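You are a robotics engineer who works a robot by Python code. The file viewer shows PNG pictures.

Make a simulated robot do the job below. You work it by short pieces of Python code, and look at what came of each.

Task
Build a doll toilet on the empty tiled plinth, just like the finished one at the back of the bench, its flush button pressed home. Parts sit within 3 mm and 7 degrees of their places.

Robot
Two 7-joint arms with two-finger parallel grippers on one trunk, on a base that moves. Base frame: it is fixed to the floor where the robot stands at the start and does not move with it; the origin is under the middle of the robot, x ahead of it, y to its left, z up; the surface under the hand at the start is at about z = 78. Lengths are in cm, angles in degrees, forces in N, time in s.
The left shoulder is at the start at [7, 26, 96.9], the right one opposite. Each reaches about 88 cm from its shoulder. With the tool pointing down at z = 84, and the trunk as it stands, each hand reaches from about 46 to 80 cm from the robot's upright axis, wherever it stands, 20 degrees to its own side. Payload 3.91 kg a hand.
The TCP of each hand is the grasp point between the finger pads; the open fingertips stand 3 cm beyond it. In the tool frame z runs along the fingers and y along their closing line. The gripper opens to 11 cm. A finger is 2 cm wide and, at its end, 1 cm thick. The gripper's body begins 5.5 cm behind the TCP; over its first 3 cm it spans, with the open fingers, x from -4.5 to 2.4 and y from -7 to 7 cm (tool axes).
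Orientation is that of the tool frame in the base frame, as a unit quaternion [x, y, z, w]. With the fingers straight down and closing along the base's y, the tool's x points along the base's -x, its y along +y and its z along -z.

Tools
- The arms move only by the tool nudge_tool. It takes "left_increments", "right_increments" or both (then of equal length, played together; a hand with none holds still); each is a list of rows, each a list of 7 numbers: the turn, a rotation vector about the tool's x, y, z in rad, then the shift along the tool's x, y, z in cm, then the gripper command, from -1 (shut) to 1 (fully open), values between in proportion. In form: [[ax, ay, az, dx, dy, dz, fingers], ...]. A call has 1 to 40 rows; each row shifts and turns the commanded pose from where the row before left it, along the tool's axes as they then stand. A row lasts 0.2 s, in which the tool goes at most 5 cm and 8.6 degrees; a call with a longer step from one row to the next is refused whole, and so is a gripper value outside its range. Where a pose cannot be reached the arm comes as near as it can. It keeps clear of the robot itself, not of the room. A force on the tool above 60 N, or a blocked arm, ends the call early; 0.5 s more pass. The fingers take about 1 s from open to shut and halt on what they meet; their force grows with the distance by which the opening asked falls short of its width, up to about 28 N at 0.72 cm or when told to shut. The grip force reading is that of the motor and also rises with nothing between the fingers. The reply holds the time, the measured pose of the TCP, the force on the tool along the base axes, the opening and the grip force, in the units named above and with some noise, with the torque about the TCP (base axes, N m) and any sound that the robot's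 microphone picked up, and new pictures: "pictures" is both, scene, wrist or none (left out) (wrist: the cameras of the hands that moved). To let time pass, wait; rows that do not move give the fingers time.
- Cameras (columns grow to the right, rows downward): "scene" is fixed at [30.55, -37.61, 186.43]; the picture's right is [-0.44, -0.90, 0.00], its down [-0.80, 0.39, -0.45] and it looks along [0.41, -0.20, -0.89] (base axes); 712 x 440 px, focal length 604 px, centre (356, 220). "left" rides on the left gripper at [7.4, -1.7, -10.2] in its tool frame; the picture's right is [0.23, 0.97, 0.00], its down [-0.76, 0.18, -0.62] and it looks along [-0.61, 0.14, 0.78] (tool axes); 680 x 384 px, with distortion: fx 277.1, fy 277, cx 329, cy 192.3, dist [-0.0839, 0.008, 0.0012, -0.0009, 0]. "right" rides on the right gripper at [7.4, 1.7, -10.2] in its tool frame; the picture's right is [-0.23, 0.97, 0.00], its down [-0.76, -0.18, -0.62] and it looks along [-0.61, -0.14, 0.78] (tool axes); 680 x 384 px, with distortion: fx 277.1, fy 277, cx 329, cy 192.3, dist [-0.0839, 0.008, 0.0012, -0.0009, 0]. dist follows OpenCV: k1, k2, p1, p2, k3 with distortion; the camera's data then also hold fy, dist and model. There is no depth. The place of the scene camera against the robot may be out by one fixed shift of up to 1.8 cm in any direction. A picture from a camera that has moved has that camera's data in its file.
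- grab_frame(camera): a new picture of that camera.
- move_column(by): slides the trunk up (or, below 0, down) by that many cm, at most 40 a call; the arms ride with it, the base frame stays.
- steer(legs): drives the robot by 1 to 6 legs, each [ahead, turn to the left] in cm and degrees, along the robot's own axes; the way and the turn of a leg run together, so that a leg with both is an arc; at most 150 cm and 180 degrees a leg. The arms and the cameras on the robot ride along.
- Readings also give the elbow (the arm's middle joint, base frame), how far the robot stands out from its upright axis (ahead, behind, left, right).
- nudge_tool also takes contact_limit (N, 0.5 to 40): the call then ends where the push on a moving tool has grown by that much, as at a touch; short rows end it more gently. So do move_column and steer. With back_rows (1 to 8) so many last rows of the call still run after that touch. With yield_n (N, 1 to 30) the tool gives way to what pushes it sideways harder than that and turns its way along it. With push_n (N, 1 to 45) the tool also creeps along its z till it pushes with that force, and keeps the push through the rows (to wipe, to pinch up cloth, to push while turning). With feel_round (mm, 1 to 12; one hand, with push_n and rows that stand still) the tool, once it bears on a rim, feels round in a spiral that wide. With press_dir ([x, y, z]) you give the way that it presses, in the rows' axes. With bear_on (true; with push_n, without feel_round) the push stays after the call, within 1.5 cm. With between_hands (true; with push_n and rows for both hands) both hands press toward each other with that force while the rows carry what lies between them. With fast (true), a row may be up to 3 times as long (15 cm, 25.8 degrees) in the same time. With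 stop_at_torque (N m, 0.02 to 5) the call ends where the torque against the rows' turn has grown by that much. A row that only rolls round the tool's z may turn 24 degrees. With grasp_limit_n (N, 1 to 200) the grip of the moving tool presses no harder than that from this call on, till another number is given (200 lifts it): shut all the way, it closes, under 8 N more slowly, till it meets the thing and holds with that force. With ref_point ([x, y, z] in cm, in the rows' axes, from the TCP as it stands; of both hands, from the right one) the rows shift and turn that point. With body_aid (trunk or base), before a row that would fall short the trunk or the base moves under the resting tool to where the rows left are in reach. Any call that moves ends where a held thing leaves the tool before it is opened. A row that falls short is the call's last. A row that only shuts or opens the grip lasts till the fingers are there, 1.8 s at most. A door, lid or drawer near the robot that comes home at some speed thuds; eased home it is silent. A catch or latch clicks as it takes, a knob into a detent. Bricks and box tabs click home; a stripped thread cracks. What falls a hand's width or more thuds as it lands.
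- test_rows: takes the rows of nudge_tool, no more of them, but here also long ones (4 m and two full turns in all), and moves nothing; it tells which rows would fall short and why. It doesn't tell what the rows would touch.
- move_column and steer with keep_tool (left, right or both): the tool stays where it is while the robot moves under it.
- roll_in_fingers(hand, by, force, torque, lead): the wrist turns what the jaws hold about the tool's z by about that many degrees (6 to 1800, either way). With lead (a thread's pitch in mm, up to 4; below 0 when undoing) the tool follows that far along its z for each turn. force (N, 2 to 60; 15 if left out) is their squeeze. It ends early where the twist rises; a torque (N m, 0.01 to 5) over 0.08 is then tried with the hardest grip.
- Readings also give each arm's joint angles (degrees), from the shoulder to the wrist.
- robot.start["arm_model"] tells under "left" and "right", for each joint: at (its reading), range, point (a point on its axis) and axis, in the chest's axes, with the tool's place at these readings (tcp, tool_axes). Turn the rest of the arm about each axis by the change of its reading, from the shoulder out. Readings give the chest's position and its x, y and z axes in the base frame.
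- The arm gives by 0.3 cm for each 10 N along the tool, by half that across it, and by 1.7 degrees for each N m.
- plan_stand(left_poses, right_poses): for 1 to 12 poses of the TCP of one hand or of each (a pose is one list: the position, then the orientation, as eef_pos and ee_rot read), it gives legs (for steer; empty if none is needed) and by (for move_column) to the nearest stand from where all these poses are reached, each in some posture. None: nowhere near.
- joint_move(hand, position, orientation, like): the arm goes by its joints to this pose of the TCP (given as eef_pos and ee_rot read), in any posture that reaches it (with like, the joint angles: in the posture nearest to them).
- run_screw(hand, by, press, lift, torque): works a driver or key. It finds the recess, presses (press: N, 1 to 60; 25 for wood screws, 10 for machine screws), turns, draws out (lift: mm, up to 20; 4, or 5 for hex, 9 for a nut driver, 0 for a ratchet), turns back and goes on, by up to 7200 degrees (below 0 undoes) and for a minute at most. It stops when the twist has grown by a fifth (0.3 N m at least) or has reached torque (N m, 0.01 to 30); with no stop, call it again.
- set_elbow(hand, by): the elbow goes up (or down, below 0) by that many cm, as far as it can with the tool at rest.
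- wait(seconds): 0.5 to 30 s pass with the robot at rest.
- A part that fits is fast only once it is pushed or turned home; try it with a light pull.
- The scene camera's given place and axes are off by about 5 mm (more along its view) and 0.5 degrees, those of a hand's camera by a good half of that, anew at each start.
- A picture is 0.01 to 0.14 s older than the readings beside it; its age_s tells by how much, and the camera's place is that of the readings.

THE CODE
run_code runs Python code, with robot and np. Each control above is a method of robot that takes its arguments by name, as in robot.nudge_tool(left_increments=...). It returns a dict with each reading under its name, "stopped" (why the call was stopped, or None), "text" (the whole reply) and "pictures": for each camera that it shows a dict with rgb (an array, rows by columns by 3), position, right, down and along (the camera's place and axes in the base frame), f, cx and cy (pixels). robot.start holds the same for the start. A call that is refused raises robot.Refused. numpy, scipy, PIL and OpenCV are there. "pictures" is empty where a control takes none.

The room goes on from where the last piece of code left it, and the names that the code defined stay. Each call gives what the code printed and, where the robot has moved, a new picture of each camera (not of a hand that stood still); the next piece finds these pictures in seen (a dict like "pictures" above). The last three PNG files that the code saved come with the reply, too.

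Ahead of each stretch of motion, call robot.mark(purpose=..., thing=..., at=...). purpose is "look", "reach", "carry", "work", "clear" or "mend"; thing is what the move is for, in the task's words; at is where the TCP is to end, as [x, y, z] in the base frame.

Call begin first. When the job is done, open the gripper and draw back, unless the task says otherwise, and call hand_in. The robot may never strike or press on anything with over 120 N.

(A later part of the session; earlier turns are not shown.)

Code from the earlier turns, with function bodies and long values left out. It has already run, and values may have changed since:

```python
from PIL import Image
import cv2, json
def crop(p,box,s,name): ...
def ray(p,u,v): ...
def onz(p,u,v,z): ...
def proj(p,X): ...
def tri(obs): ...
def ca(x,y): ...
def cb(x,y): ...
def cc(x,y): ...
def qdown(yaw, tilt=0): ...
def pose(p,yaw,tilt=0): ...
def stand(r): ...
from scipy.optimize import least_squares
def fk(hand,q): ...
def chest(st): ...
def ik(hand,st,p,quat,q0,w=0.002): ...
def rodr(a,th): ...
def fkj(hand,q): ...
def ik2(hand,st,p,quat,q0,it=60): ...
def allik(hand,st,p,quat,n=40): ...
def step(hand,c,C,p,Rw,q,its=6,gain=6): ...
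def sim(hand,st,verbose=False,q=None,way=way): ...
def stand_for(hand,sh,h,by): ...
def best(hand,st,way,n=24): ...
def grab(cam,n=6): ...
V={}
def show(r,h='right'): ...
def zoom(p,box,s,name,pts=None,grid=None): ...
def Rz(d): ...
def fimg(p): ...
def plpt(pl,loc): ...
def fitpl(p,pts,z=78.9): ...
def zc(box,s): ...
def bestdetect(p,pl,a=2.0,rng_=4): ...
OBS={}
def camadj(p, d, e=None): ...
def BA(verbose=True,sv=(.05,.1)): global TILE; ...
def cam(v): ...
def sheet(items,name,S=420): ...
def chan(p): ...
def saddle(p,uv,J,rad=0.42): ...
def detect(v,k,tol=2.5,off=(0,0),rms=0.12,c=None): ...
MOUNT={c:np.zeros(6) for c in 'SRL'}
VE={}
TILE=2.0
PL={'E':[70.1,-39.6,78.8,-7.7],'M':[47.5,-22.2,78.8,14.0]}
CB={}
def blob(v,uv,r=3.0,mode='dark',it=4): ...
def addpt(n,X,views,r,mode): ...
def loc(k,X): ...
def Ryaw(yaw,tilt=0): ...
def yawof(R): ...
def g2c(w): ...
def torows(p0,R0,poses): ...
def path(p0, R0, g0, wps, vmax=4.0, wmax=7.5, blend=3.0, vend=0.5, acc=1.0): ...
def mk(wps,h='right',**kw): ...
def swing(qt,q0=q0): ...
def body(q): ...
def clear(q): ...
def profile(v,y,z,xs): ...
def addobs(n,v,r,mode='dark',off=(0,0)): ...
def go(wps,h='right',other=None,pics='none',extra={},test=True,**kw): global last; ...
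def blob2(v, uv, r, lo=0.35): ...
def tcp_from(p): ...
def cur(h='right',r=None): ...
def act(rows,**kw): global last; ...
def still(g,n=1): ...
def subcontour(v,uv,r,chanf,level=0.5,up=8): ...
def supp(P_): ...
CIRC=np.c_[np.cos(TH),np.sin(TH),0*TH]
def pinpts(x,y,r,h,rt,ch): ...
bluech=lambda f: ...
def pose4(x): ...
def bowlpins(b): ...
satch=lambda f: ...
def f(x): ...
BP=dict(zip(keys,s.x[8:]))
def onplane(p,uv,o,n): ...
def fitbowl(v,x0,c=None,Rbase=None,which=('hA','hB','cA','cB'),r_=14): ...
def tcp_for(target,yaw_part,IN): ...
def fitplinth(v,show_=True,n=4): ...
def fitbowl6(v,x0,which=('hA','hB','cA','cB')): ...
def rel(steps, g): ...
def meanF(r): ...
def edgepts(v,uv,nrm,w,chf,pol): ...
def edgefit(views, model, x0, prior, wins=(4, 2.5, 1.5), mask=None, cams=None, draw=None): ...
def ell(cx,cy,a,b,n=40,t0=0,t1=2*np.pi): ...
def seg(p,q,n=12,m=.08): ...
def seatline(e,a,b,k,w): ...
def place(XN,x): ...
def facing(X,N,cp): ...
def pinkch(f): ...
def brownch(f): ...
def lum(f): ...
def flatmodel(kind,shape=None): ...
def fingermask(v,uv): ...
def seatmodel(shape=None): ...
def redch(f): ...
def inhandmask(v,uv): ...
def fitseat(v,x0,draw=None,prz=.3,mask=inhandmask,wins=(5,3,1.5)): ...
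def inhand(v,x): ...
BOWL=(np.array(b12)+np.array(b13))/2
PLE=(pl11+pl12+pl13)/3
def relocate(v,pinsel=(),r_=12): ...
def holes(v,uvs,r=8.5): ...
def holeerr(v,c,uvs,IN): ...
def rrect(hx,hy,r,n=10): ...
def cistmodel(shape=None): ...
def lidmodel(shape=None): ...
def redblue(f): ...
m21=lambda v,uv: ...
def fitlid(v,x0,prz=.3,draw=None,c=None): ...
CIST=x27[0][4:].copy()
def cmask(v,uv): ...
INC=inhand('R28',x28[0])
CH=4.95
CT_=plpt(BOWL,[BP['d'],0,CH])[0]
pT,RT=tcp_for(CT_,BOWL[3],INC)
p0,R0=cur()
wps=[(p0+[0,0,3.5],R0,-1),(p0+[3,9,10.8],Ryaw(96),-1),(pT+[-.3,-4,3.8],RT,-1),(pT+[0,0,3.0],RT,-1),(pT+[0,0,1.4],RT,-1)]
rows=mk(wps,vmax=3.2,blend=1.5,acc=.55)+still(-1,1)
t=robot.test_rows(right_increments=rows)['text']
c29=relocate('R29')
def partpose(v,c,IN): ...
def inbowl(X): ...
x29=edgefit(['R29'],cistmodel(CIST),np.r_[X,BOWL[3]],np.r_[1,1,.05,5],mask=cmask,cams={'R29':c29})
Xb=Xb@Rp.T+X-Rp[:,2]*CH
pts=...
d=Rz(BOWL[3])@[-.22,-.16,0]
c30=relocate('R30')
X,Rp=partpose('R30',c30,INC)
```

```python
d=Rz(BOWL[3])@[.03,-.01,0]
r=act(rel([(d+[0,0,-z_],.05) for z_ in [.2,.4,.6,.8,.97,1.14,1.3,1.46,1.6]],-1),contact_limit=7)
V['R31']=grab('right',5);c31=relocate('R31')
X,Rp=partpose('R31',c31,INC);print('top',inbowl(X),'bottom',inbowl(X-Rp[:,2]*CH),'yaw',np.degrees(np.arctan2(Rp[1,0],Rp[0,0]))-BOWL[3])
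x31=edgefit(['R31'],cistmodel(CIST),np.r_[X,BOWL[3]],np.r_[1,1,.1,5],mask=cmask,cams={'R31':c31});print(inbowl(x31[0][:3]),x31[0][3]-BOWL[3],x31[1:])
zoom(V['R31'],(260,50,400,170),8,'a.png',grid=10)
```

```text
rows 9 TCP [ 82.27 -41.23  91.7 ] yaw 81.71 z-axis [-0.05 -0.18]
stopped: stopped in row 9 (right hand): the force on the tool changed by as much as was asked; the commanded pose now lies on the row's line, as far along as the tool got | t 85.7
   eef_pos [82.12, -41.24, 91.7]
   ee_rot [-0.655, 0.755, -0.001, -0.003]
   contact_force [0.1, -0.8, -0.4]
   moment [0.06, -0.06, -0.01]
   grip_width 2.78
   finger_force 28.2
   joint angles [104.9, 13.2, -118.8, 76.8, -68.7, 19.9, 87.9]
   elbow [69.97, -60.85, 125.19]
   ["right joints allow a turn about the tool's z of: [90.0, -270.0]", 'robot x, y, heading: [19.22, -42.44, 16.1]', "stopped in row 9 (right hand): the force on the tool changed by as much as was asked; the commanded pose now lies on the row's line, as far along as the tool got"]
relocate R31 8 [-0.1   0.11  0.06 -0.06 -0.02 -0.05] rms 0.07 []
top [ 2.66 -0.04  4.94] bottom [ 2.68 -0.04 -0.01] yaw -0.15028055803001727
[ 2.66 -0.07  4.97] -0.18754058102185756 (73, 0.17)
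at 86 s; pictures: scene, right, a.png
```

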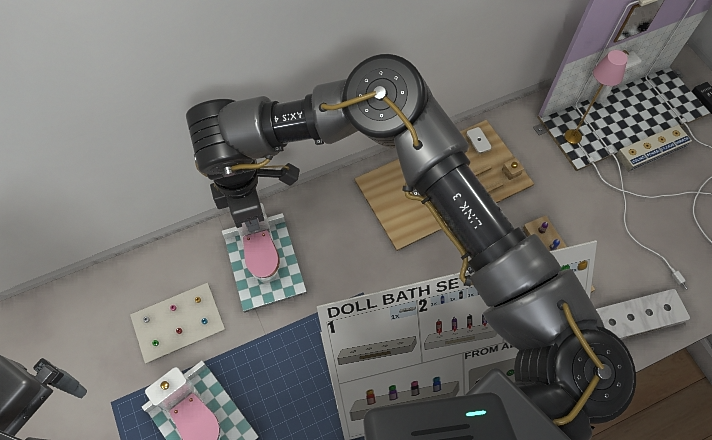

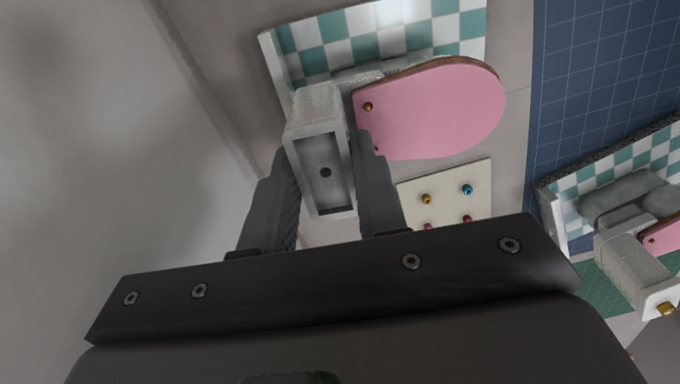

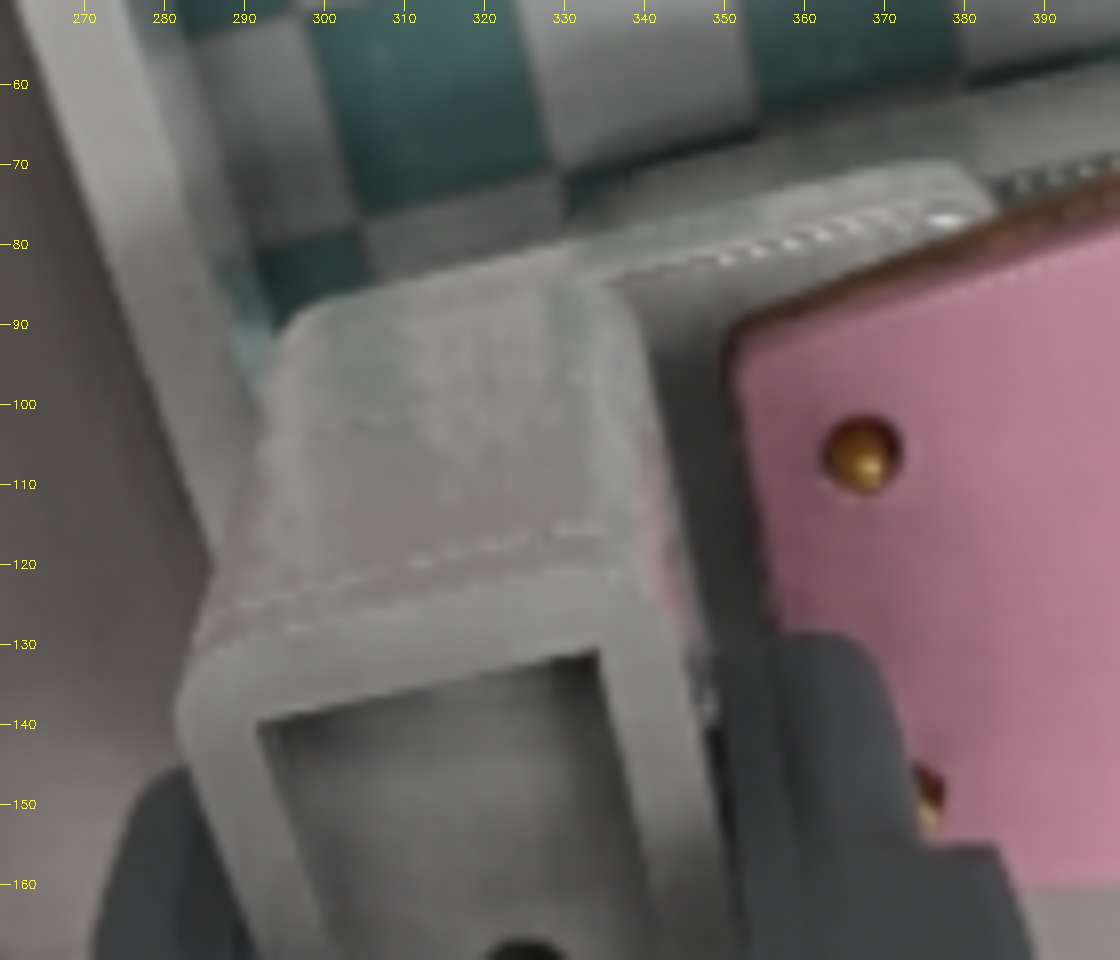

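```python
def white(f): return f[:,:,2]
def clidmodel(shape=None):
    def model(x,cp,v):
        hx,hy,r_,th,hr=x[4:] if shape is None else shape
        X,N=place(rrect(hx,hy,r_),x);fc=facing(X,N,cp);out=[(X,N,np.ones(len(X),bool),white,-1)]
        Xh,Nh=place(ell(0,0,hr,hr,16),x);out.append((Xh,Nh,np.ones(16,bool),white,1));return out
    return model
xk=edgefit(['S1','R3','R5','R6'],clidmodel(),np.r_[83.56,-91.44,79.95,95,1.55,2.95,.5,.6,.3],np.r_[1,1,1,10,[.4]*5],draw='a.png');print(xk)
a=cv2.resize(zoom(V['R14'],(600,0,680,110),6,None),(480,660));b=zoom(V['R23'],(560,55,680,165),6,None)
Image.fromarray(np.hstack([a,b])).save('b.png')
a=zoom(V['R3'],(40,30,200,130),5,None,grid=10);b=zoom(V['S0'],(555,40,655,140),5,None,grid=10);Image.fromarray(np.hstack([a,b])).save('c.png')
```

```text
(array([ 83.58, -91.36,  79.86,  86.73,   1.56,   2.94,   0.67,   0.6 ,   0.32]), 138, 0.17)
at 86 s; pictures: a.png, b.png, c.png
```

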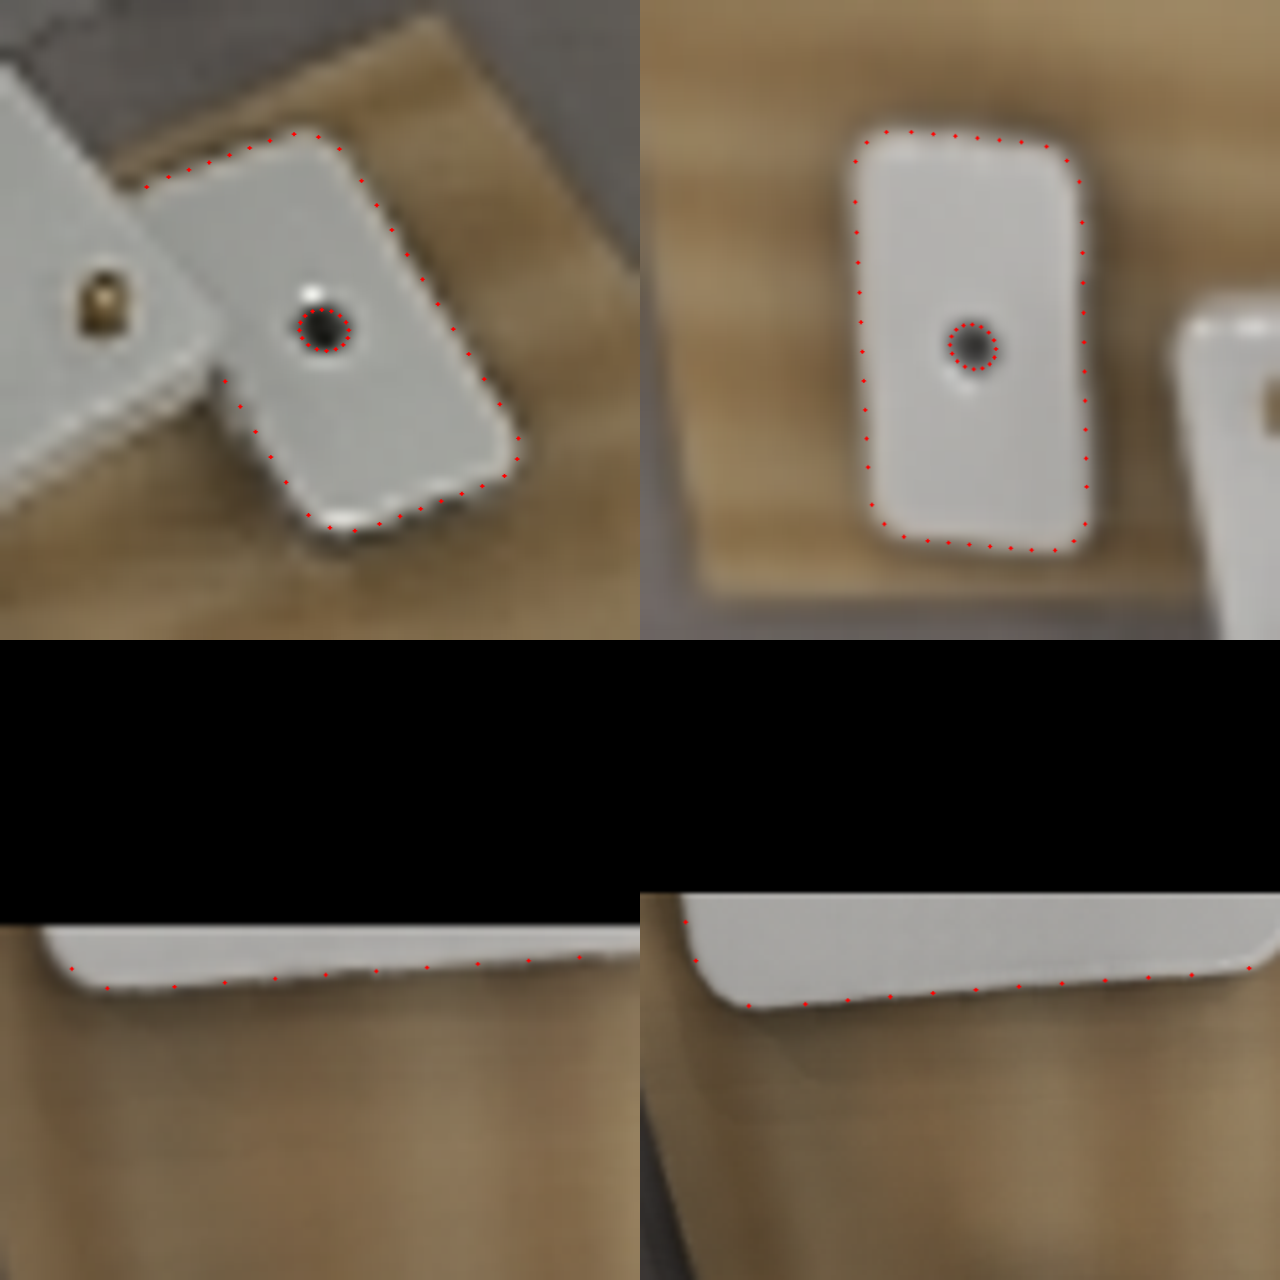

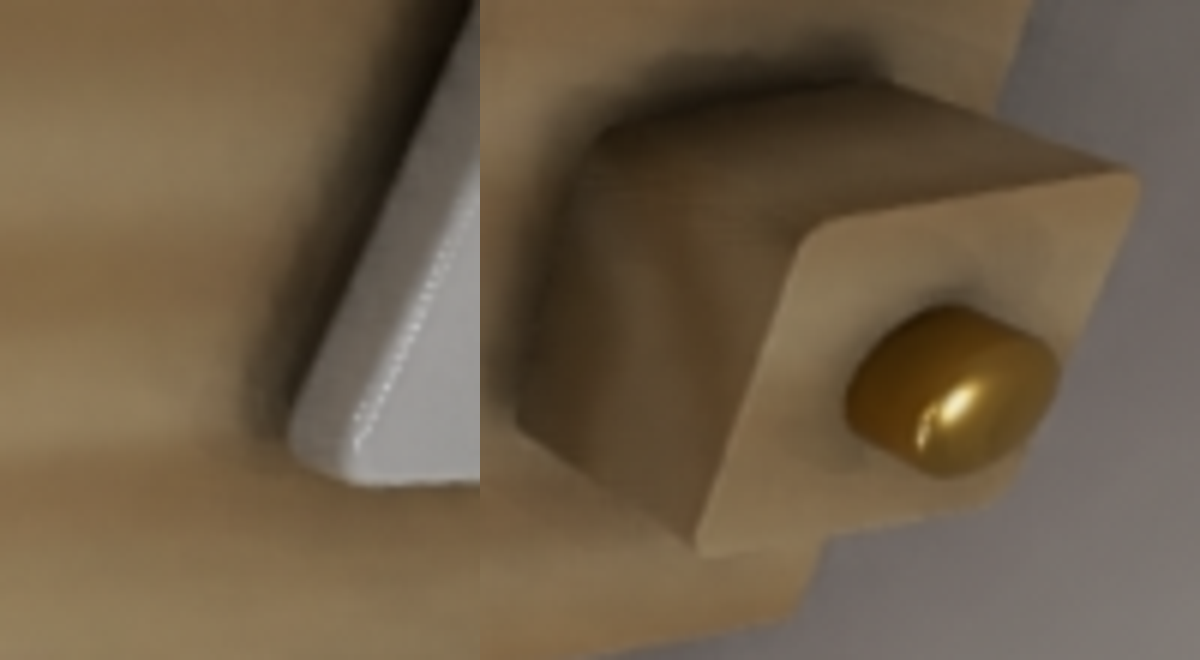

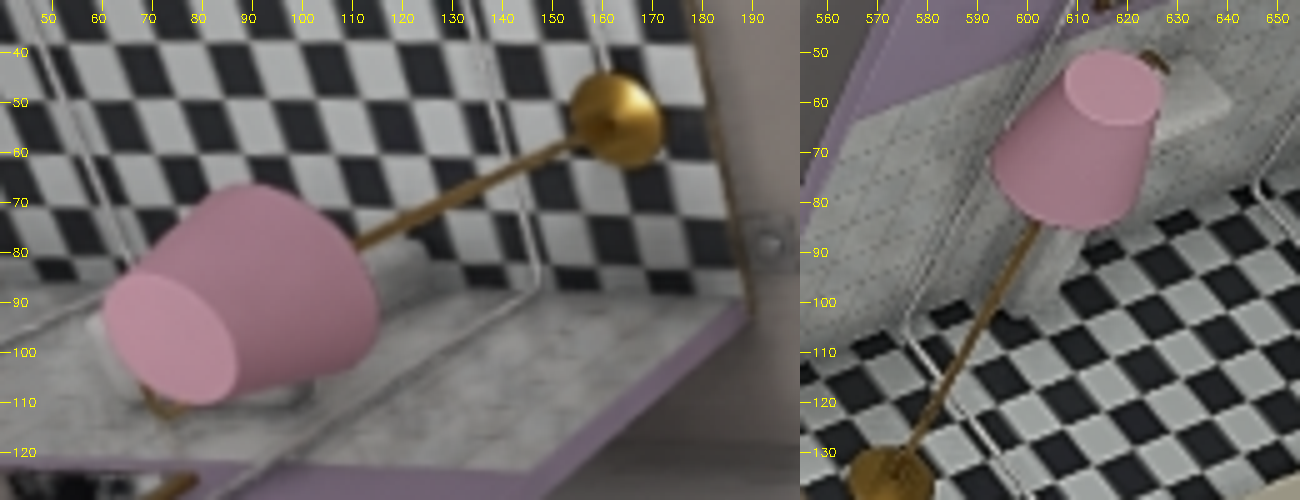

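```python
print('lamp top',tri([(cam('S0'),617,57),(cam('R3'),73.5,97)]),'base',tri([(cam('S0'),573,136),(cam('R3'),163,53.5)]))
robot.mark(purpose='clear',thing='cistern',at=[82.27,-41.23,95.7])
g=g2c(4.6)
r=act(still(g))
V['R32']=grab('right',4);c32=relocate('R32')
x32=edgefit(['R32'],cistmodel(CIST),x31[0],np.r_[1,1,.1,5],mask=cmask,cams={'R32':c32});print('cistern',inbowl(x32[0][:3]),x32[0][3]-BOWL[3],x32[1:])
CPOS=(x31[0]+x32[0])/2
p0,R0=cur();g2=g2c(5.2);KL=xk[0][:4].copy();CLID=xk[0][4:].copy()
robot.mark(purpose='reach',thing='cistern lid',at=[83.58,-91.36,82.2])
rows=mk([(p0+[0,0,4.2],R0,g),(p0+[-2,-8,4.2],Ryaw(72),g),([80.5,-80,92.5],Ryaw(5),g2),([83.55,-91.36,89],Ryaw(-3.3),g2),([83.55,-91.36,85.2],Ryaw(-3.3),g2)],vmax=4,blend=1.5)+still(g2)
t=robot.test_rows(right_increments=rows)['text'];print(t)
if 'short' not in t:
    r=act(rows);V['R33']=grab('right',5);zoom(V['R33'],(220,30,440,230),5,'a.png',grid=10)
```

```text
lamp top (array([  75.71, -109.63,  103.69]), [array([-0.,  0.]), array([-0.,  0.])]) base (array([  75.88, -109.9 ,   79.25]), [array([-0.1,  0. ]), array([-0.1, -0.1])])
rows 1 TCP [ 82.29 -41.23  91.68] yaw 81.71 z-axis [-0.02 -0.18]
stopped: None | t 86.3
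   eef_pos [82.13, -41.23, 91.68]
   ee_rot [-0.655, 0.755, -0.001, -0.003]
   contact_force [-0.1, 0.0, -0.6]
   moment [0.0, -0.01, 0.0]
   grip_width 4.58
   finger_force 0.1
   joint angles [104.9, 13.2, -118.8, 76.8, -68.7, 19.8, 87.9]
   elbow [70.11, -61.0, 125.44]
   ["right joints allow a turn about the tool's z of: [90.0, -270.0]", 'robot x, y, heading: [19.22, -42.44, 16.1]']
relocate R32 8 [-0.1   0.1   0.07 -0.06 -0.01 -0.05] rms 0.06 []
cistern [ 2.66 -0.07  4.97] -0.3259545820186709 (83, 0.18)
every row is in reach
rows 21 TCP [ 83.71 -91.27  85.28] yaw 356.54 z-axis [-0.   -0.44]
stopped: None | t 91.0
   eef_pos [83.4, -91.22, 85.37]
   ee_rot [0.03, 1.0, -0.003, -0.002]
   contact_force [0.1, 0.4, 0.3]
   moment [0.0, 0.02, 0.04]
   grip_width 5.21
   finger_force 0.1
   joint angles [102.4, 63.2, -127.2, 65.3, -68.5, 15.5, 112.7]
   elbow [60.58, -91.27, 119.33]
   ["right joints allow a turn about the tool's z of: [60.0, -290.0]", 'robot x, y, heading: [19.21, -42.44, 16.1]']
at 91 s; pictures: scene, right, a.png
```

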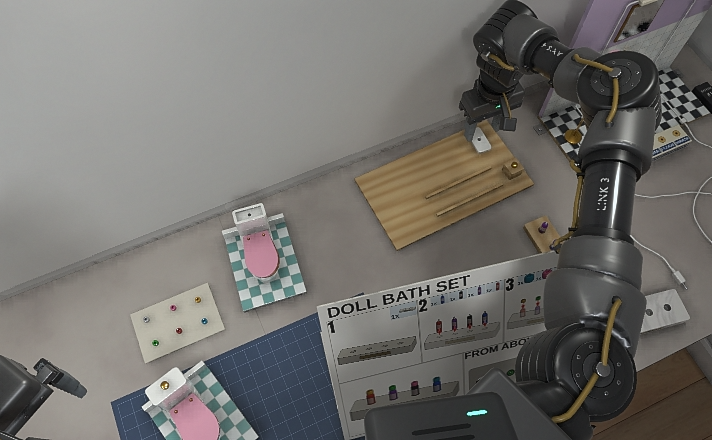

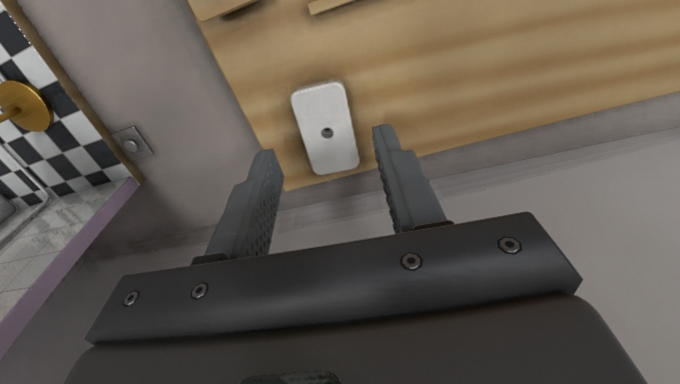

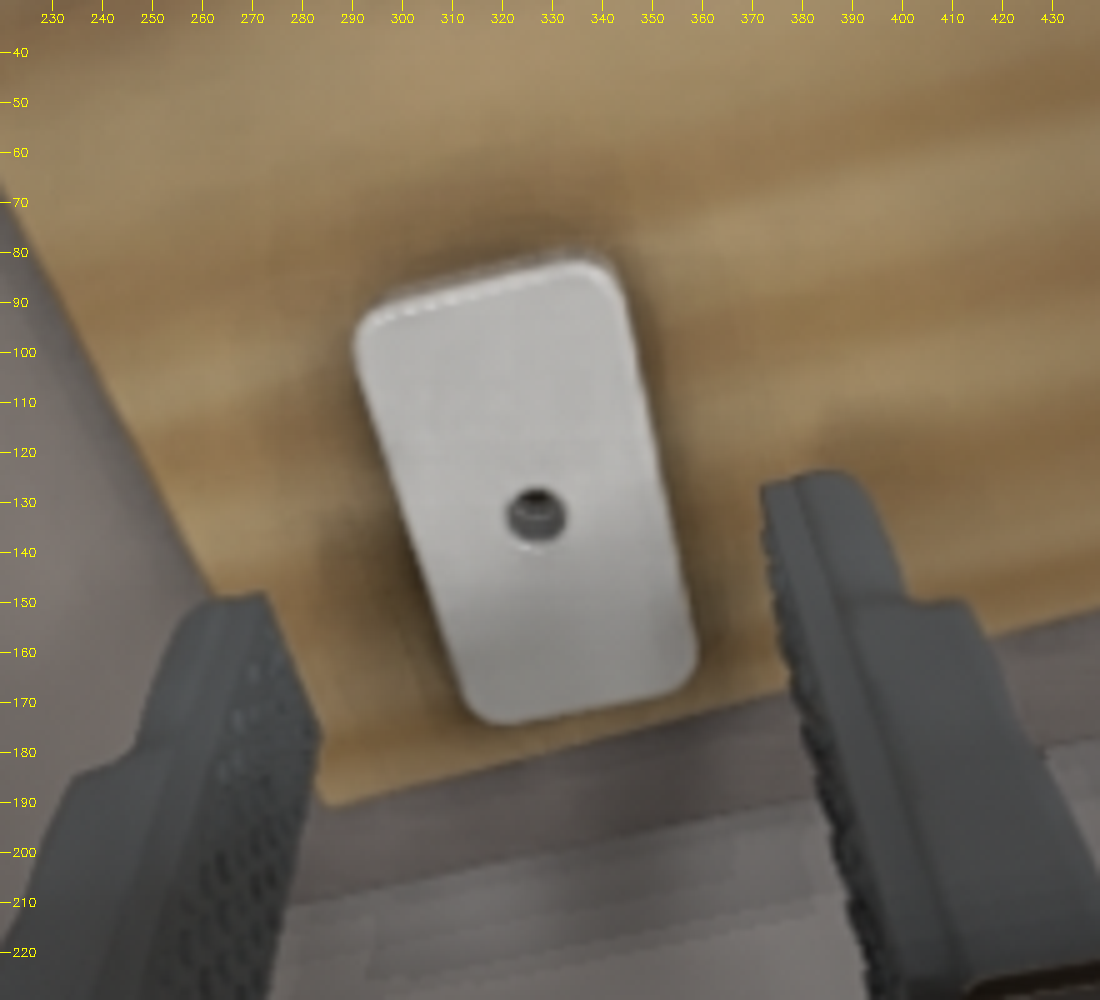

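```python
x33=edgefit(['R33'],clidmodel(),np.r_[KL[:2],79.93,KL[3],CLID],np.r_[1,1,.03,5,.2,.2,.2,.01,.2],draw='b.png');print(x33)
KL=x33[0][:4].copy();CLID=x33[0][4:].copy();g2=g2c(4.8)
r=act(mk([([KL[0],KL[1],82.2],Ryaw(KL[3]-90),g2)],vmax=1.5)+still(-1)+still(-1))
V['R34']=grab('right',5)
x34=edgefit(['R34'],clidmodel(CLID),KL,np.r_[1,1,.2,5],draw='a.png',mask=lambda v,uv:~((uv[:,1]>128)&(uv[:,1]<190)&((uv[:,0]>345)|(uv[:,0]<305))));print(x34)
print('by two views',tri([(cam('R33'),*blob('R33',(327,132.5),9,'blue')),(cam('R34'),*blob('R34',proj(cam('R34'),x34[0][:3])[0],10,'blue')),(cam('S0'),*OBS['clidh'][0][1:])]))
INK=inhand('R34',x34[0]+[0,0,0,0]);print(INK[0])
```

```text
(array([ 83.57, -91.17,  79.93,  86.74,   1.58,   2.93,   0.62,   0.6 ,   0.36]), 60, 0.06)
rows 5 TCP [ 83.53 -91.3   82.33] yaw 357.17 z-axis [0.09 0.14]
stopped: None | t 92.8
   eef_pos [83.31, -91.28, 82.3]
   ee_rot [0.025, 1.0, 0.0, 0.0]
   contact_force [0.3, -0.8, 0.1]
   moment [0.0, -0.01, 0.05]
   grip_width 3.15
   finger_force 27.7
   joint angles [97.4, 62.9, -126.2, 64.2, -64.2, 15.6, 112.8]
   elbow [61.0, -91.06, 117.39]
   ["right joints allow a turn about the tool's z of: [60.0, -290.0]", 'robot x, y, heading: [19.21, -42.44, 16.1]']
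(array([ 83.48, -91.23,  80.06,  86.7 ]), 41, 0.19)
by two views (array([ 83.38, -91.16,  80.23]), [array([-0.9,  0.1]), array([1. , 0.5]), array([0. , 0.2])])
[0.06 0.05 2.27]
at 93 s; pictures: scene, right, b.png, a.png
```

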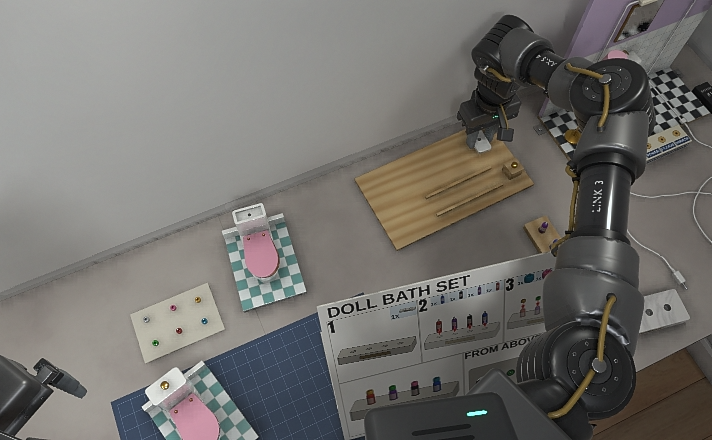

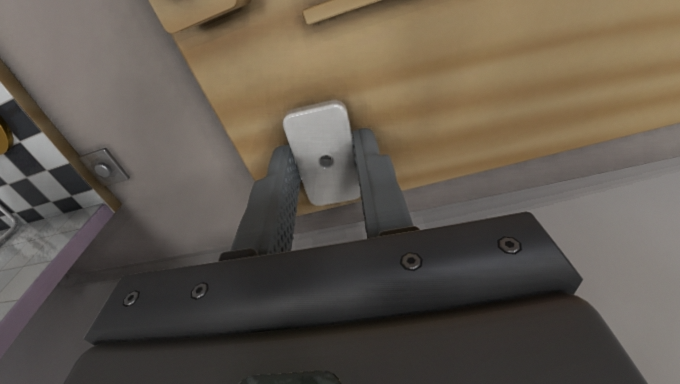

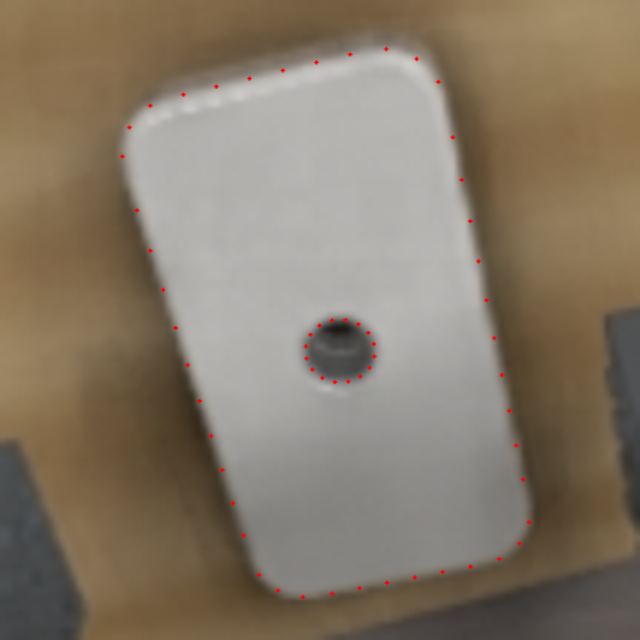

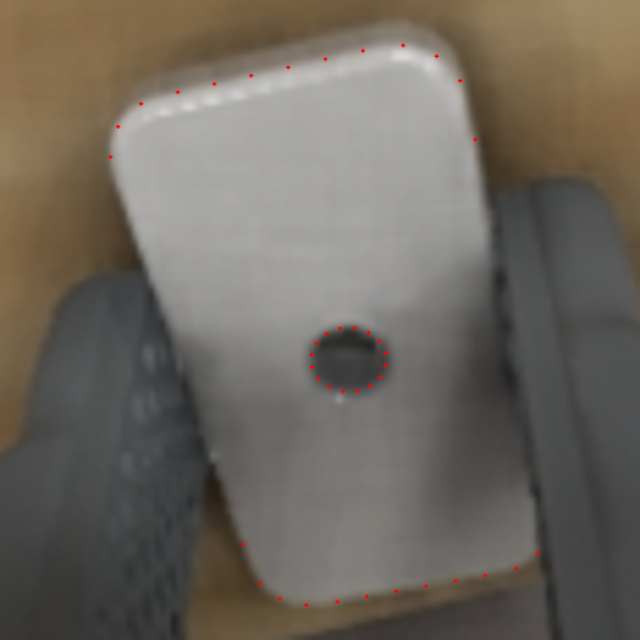

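```python
pT,RT=tcp_for(CPOS[:3]+[0,0,.7],CPOS[3]+180,INK);print(CPOS,pT,yawof(RT))
p0,R0=cur()
robot.mark(purpose='carry',thing='cistern lid',at=[float(x) for x in pT])
wps=[(p0+[0,0,3],R0,-1),([80.3,-82,92],Ryaw(8),-1),([80.3,-50,97.3],Ryaw(75),-1),(pT+[0,0,3.0],RT,-1),(pT+[0,0,1.0],RT,-1)]
rows=mk(wps,vmax=3.6,blend=1.5,acc=.6)+still(-1,1);t=robot.test_rows(right_increments=rows)['text'];print(t)
if 'short' not in t:
    r=act(rows);V['R35']=grab('right',5);c35=relocate('R35')
    X,Rp=partpose('R35',c35,INK);print('lid top rel cistern',inbowl(X)-inbowl(CPOS[:3]),'yaw',(np.degrees(np.arctan2(Rp[1,0],Rp[0,0]))-CPOS[3])%360-180)
    Xc,_=place(rrect(*CIST[:3]),CPOS)
    zoom(V['R35'],(250,50,430,220),6,'a.png',grid=10,pts=np.vstack([proj(c35,Xc),proj(c35,X)]))
```

```text
[ 82.36 -41.22  91.02  -8.04] [ 82.43 -41.17  93.98] 82.43079111266256
every row is in reach
rows 22 TCP [ 82.72 -41.19  95.03] yaw 82.27 z-axis [0.14 0.27]
stopped: None | t 97.4
   eef_pos [82.44, -41.22, 94.95]
   ee_rot [-0.657, 0.754, 0.001, 0.001]
   contact_force [0.1, 0.5, -0.4]
   moment [-0.01, 0.01, 0.0]
   grip_width 3.15
   finger_force 27.8
   joint angles [108.0, 13.4, -118.1, 76.7, -70.5, 22.4, 86.8]
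   elbow [69.88, -61.12, 127.07]
   ["right joints allow a turn about the tool's z of: [90.0, -270.0]", 'robot x, y, heading: [19.21, -42.44, 16.1]']
relocate R35 7 [ 0.08  0.03  0.08 -0.04  0.01  0.05] rms 0.12 []
lid top rel cistern [0.24 0.13 1.71] yaw -0.19588784237637924
at 97 s; pictures: scene, right, a.png
```

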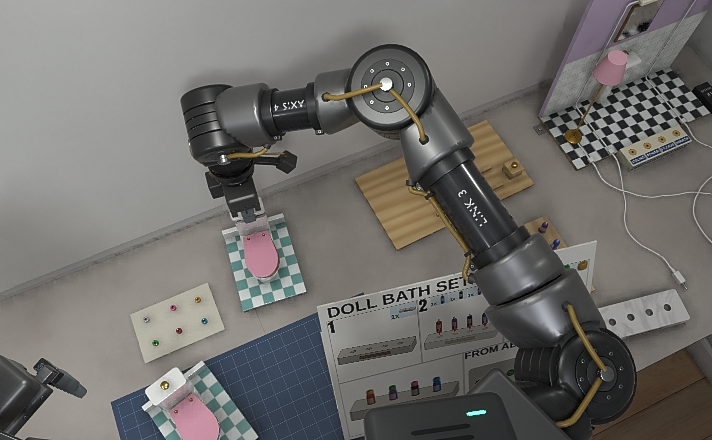

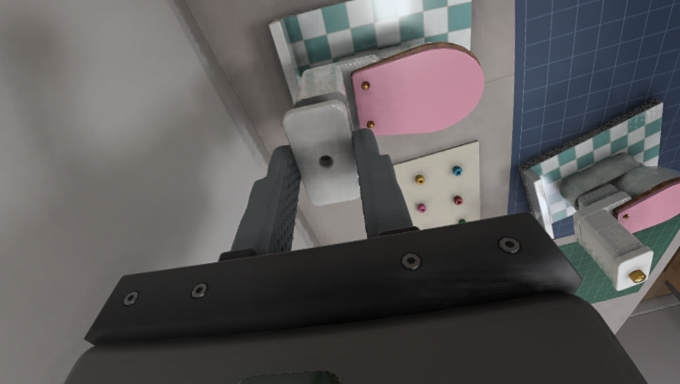

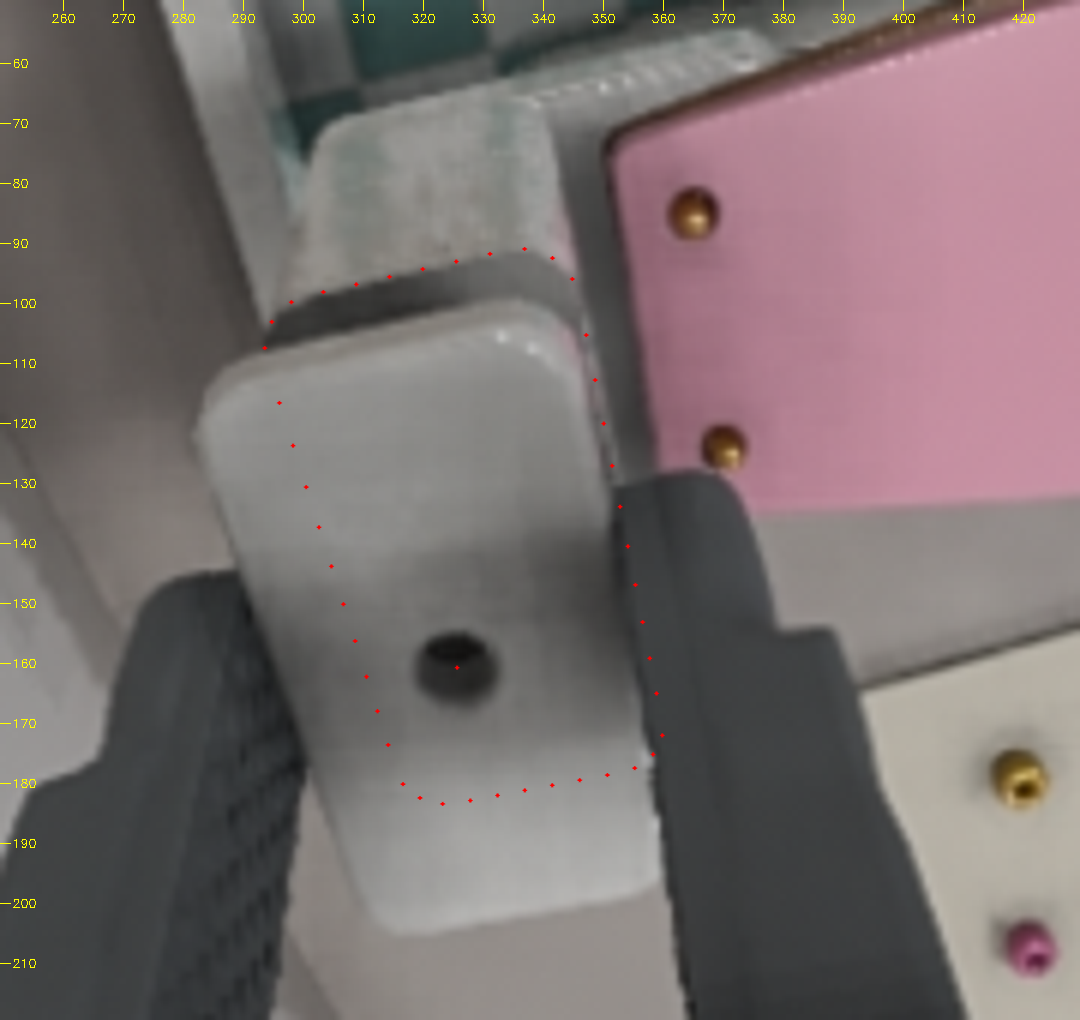

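```python
d=Rz(BOWL[3])@[-.21,-.12,0]
r=act(rel([(d*.7+[0,0,-.18],.1),(d+[0,0,-.33],.15)],-1)+still(-1),contact_limit=3)
V['R36']=grab('right',5);c36=relocate('R36');X,Rp=partpose('R36',c36,INK);e=inbowl(X)-inbowl(CPOS[:3]);print('lid top rel cistern',e,'yaw',(np.degrees(np.arctan2(Rp[1,0],Rp[0,0]))-CPOS[3])%360-180)
if np.abs(e[:2]).max()<.12:
    d=Rz(BOWL[3])@[-e[0]*.8,-e[1]*.8,0]
    r=act(rel([(d+[0,0,-z_],0) for z_ in [.12,.27,.42,.57,.72,.87,1.0,1.13,1.26]],-1),contact_limit=6)
    V['R37']=grab('right',5);c37=relocate('R37');X,Rp=partpose('R37',c37,INK);e=inbowl(X)-inbowl(CPOS[:3]);print('lid top rel cistern',e,'in plinth',(X-PLE[:3])@Rz(PLE[3]))
    zoom(V['R37'],(250,50,430,220),6,'a.png',grid=10,pts=proj(c37,X))
```

```text
rows 3 TCP [ 82.41 -41.25  94.72] yaw 82.25 z-axis [0.11 0.3 ]
stopped: None | t 98.1
   eef_pos [82.17, -41.19, 94.64]
   ee_rot [-0.657, 0.754, 0.001, 0.001]
   contact_force [0.7, 0.5, -0.7]
   moment [-0.01, -0.01, -0.02]
   grip_width 3.15
   finger_force 28.0
   joint angles [107.7, 13.6, -118.0, 77.2, -70.3, 21.9, 87.1]
   elbow [69.72, -61.09, 126.88]
   ["right joints allow a turn about the tool's z of: [90.0, -270.0]", 'robot x, y, heading: [19.22, -42.44, 16.1]']
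relocate R36 7 [-0.07  0.1   0.1  -0.06 -0.05  0.04] rms 0.1 []
lid top rel cistern [0.12 0.06 1.43] yaw -0.24768412798508166
rows 9 TCP [ 82.3  -41.11  94.01] yaw 82.14 z-axis [0.15 0.28]
stopped: stopped in row 8 (right hand): the force on the tool changed by as much as was asked; the commanded pose now lies on the row's line, as far along as the tool got | t 100.3
   eef_pos [82.11, -41.22, 93.96]
   ee_rot [-0.657, 0.754, 0.001, 0.001]
   contact_force [0.0, -1.1, 0.0]
   moment [-0.02, -0.02, 0.01]
   grip_width 3.15
   finger_force 27.8
   joint angles [107.0, 13.7, -117.8, 77.5, -70.1, 21.1, 87.4]
   elbow [69.61, -61.2, 126.5]
   ["right joints allow a turn about the tool's z of: [90.0, -270.0]", 'robot x, y, heading: [19.22, -42.44, 16.1]', "stopped in row 8 (right hand): the force on the tool changed by as much as was asked; the commanded pose now lies on the row's line, as far along as the tool got"]
relocate R37 7 [-0.07  0.04 -0.02 -0.02 -0.01 -0.03] rms 0.12 []
lid top rel cistern [-0.05  0.05  0.77] in plinth [12.66 -0.04 12.35]
at 100 s; pictures: scene, right, a.png
```

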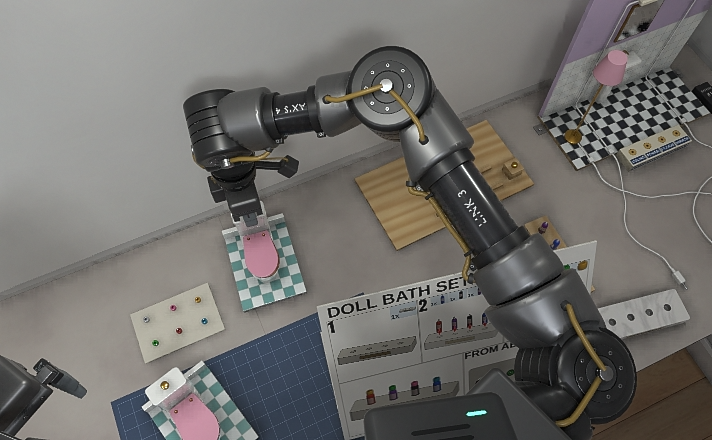

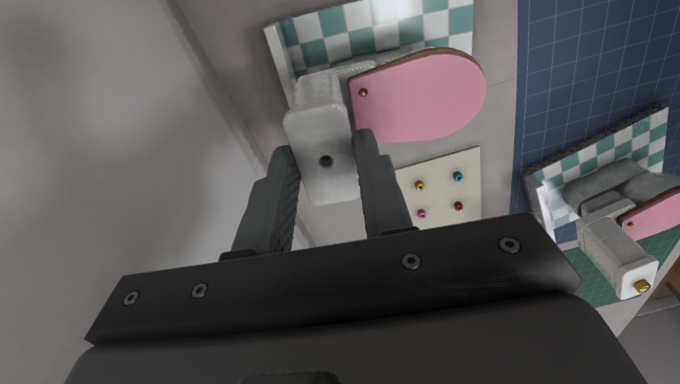

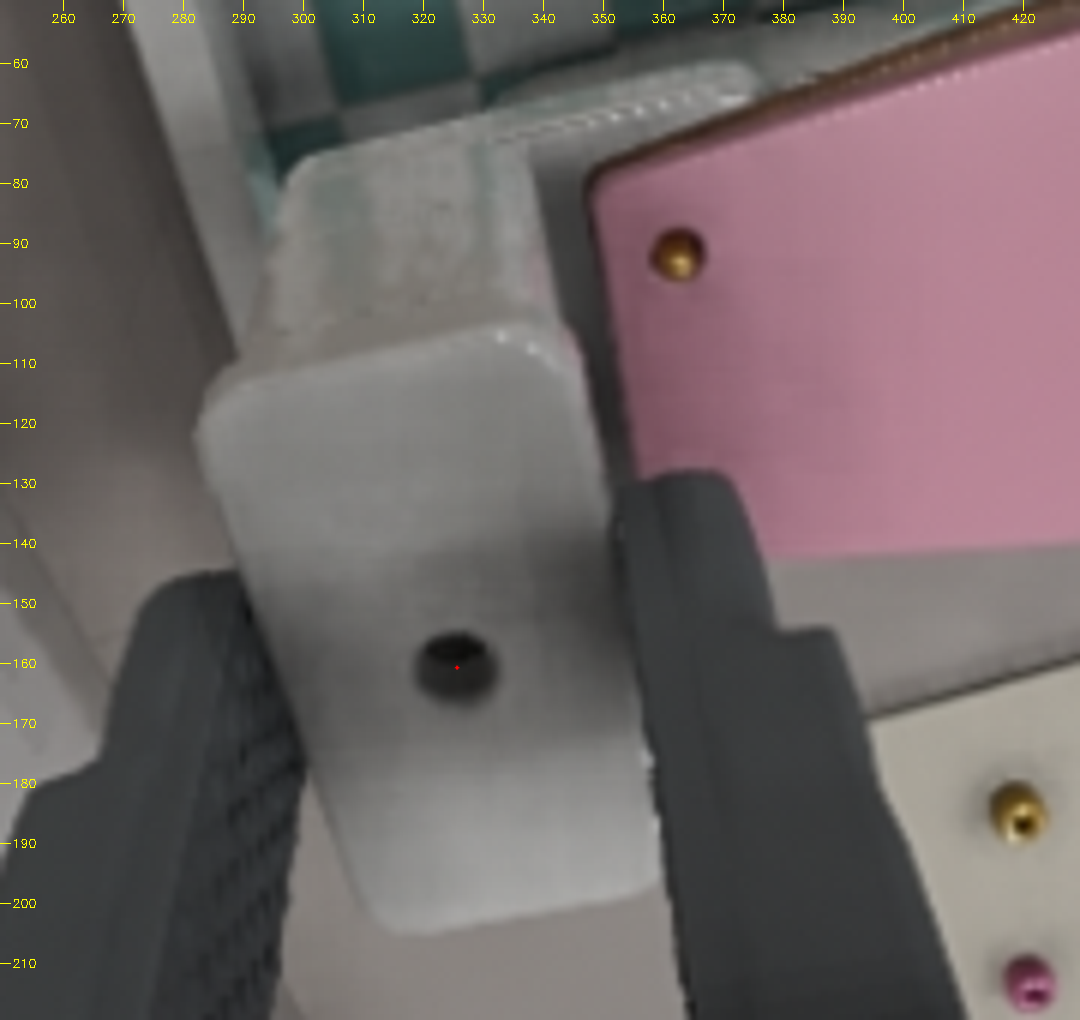

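```python
for v in ['R29','R31','R35','R37']:
    o=max((detect(v,'M',off=(du,dv),tol=3) for du in (-4,-2,0,2,4) for dv in (-4,-2,0,2,4)),key=len);print(v,len(o),end=' ')
    if len(o)>=5:CB[(v,'M')]=o
    CB[(v,'E')]=fitplinth(v,False)[1]
MO={k:v.copy() for k,v in MOUNT.items()};PLo={k:np.array(v) for k,v in PL.items()};VEo=dict(VE);To=TILE
BA(False,sv=(.08,.1));print(MOUNT['R'],PL,TILE)
CM={v:cam(v) for v in ['S0','R0','R1','L0','L3','R29','R31','R35','R37','R21','R23','R3','R22']};PLM=np.array(PL['M']);TM=TILE
MOUNT.update(MO);PL.update(PLo);VE.clear();VE.update(VEo);TILE=To
def lidtop(x,cp,v):
    X,N=place(rrect(*CLID[:3]),x);return [(X,N,np.ones(len(X),bool),lum,-1)]
xm=edgefit(['S0','R0','L3','R29','R35'],lidtop,np.r_[plpt(PLM,[12.72,0,12.3])[0],PLM[3]],np.r_[1,1,1,5],cams=CM,draw='a.png',wins=(3,2,1.5));print('model lid',(xm[0][:3]-PLM[:3])@Rz(PLM[3]),xm)
def btnpts(rh,h,dome): return np.vstack([CIRC*rh,CIRC*rh+[0,0,h-dome],CIRC*rh*.7+[0,0,h-dome*.4],CIRC*rh*.3+[0,0,h-dome*.07]])
su={v:subcontour(v,proj(CM[v],plpt(PLM,[12.72,0,12.8]))[0],r_,satch,.45) for v,r_ in [('S0',7),('R0',10),('R29',14),('R35',14),('L3',6.5)]}
s=least_squares(lambda x:np.r_[np.concatenate([supp(proj(CM[v],btnpts(*x[3:])+x[:3]))-supp(su[v]) for v in su])/.3,(x[5]-.2)/.1],np.r_[plpt(PLM,[12.72,0,12.3])[0],.6,.9,.2],loss='soft_l1')
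print('model button',(s.x[:3]-PLM[:3])@Rz(PLM[3]),s.x[3:],np.sqrt(np.mean(s.fun**2))*.3);MB=s.x.copy()
print('button',tri([(cam('S0'),*OBS['btn'][0][1:]),(cam('R3'),*OBS['btn'][1][1:]),(cam('R21'),563,79),(cam('R23'),560+(952-480)/6,55+391/6)]))
zb=zc((560,55),6)
for uv in [(815,222),(1140,175),(1000,505),(697,555)]:print(onz(cam('R23'),*zb(uv[0]-480,uv[1]),81.2))
for uv in [(600,130),(885,80),(518,420)]:print(onz(cam('R23'),*zb(uv[0]-480,uv[1]),78.88))
```

```text
R29 9 R31 8 R35 8 R37 9 [ 0.21 -0.14 -0.08  0.21  0.12  0.19] {'E': array([ 69.69, -39.45,  79.37,  -7.75]), 'M': array([ 47.55, -22.13,  79.39,  14.11])} 2.003665305373401
model lid [12.68  0.01 12.39] (array([ 59.85, -19.03,  91.78,  14.44]), 212, 0.2)
model button [12.69 -0.01 12.5 ] [0.55 0.9  0.24] 1.0339676430765437
button (array([ 74.44, -93.79,  81.49]), [array([ 0.2, -0.4]), array([-0.2,  0.2]), array([-0.4,  0.1]), array([-3.2,  1.1])])
[ 76.   -92.35  81.2 ]
[ 76.   -95.18  81.2 ]
[ 73.08 -95.32  81.2 ]
[ 73.07 -92.42  81.2 ]
[ 75.99 -92.34  78.88]
[ 76.08 -95.03  78.88]
[ 73.23 -92.36  78.88]
at 100 s; pictures: a.png
```

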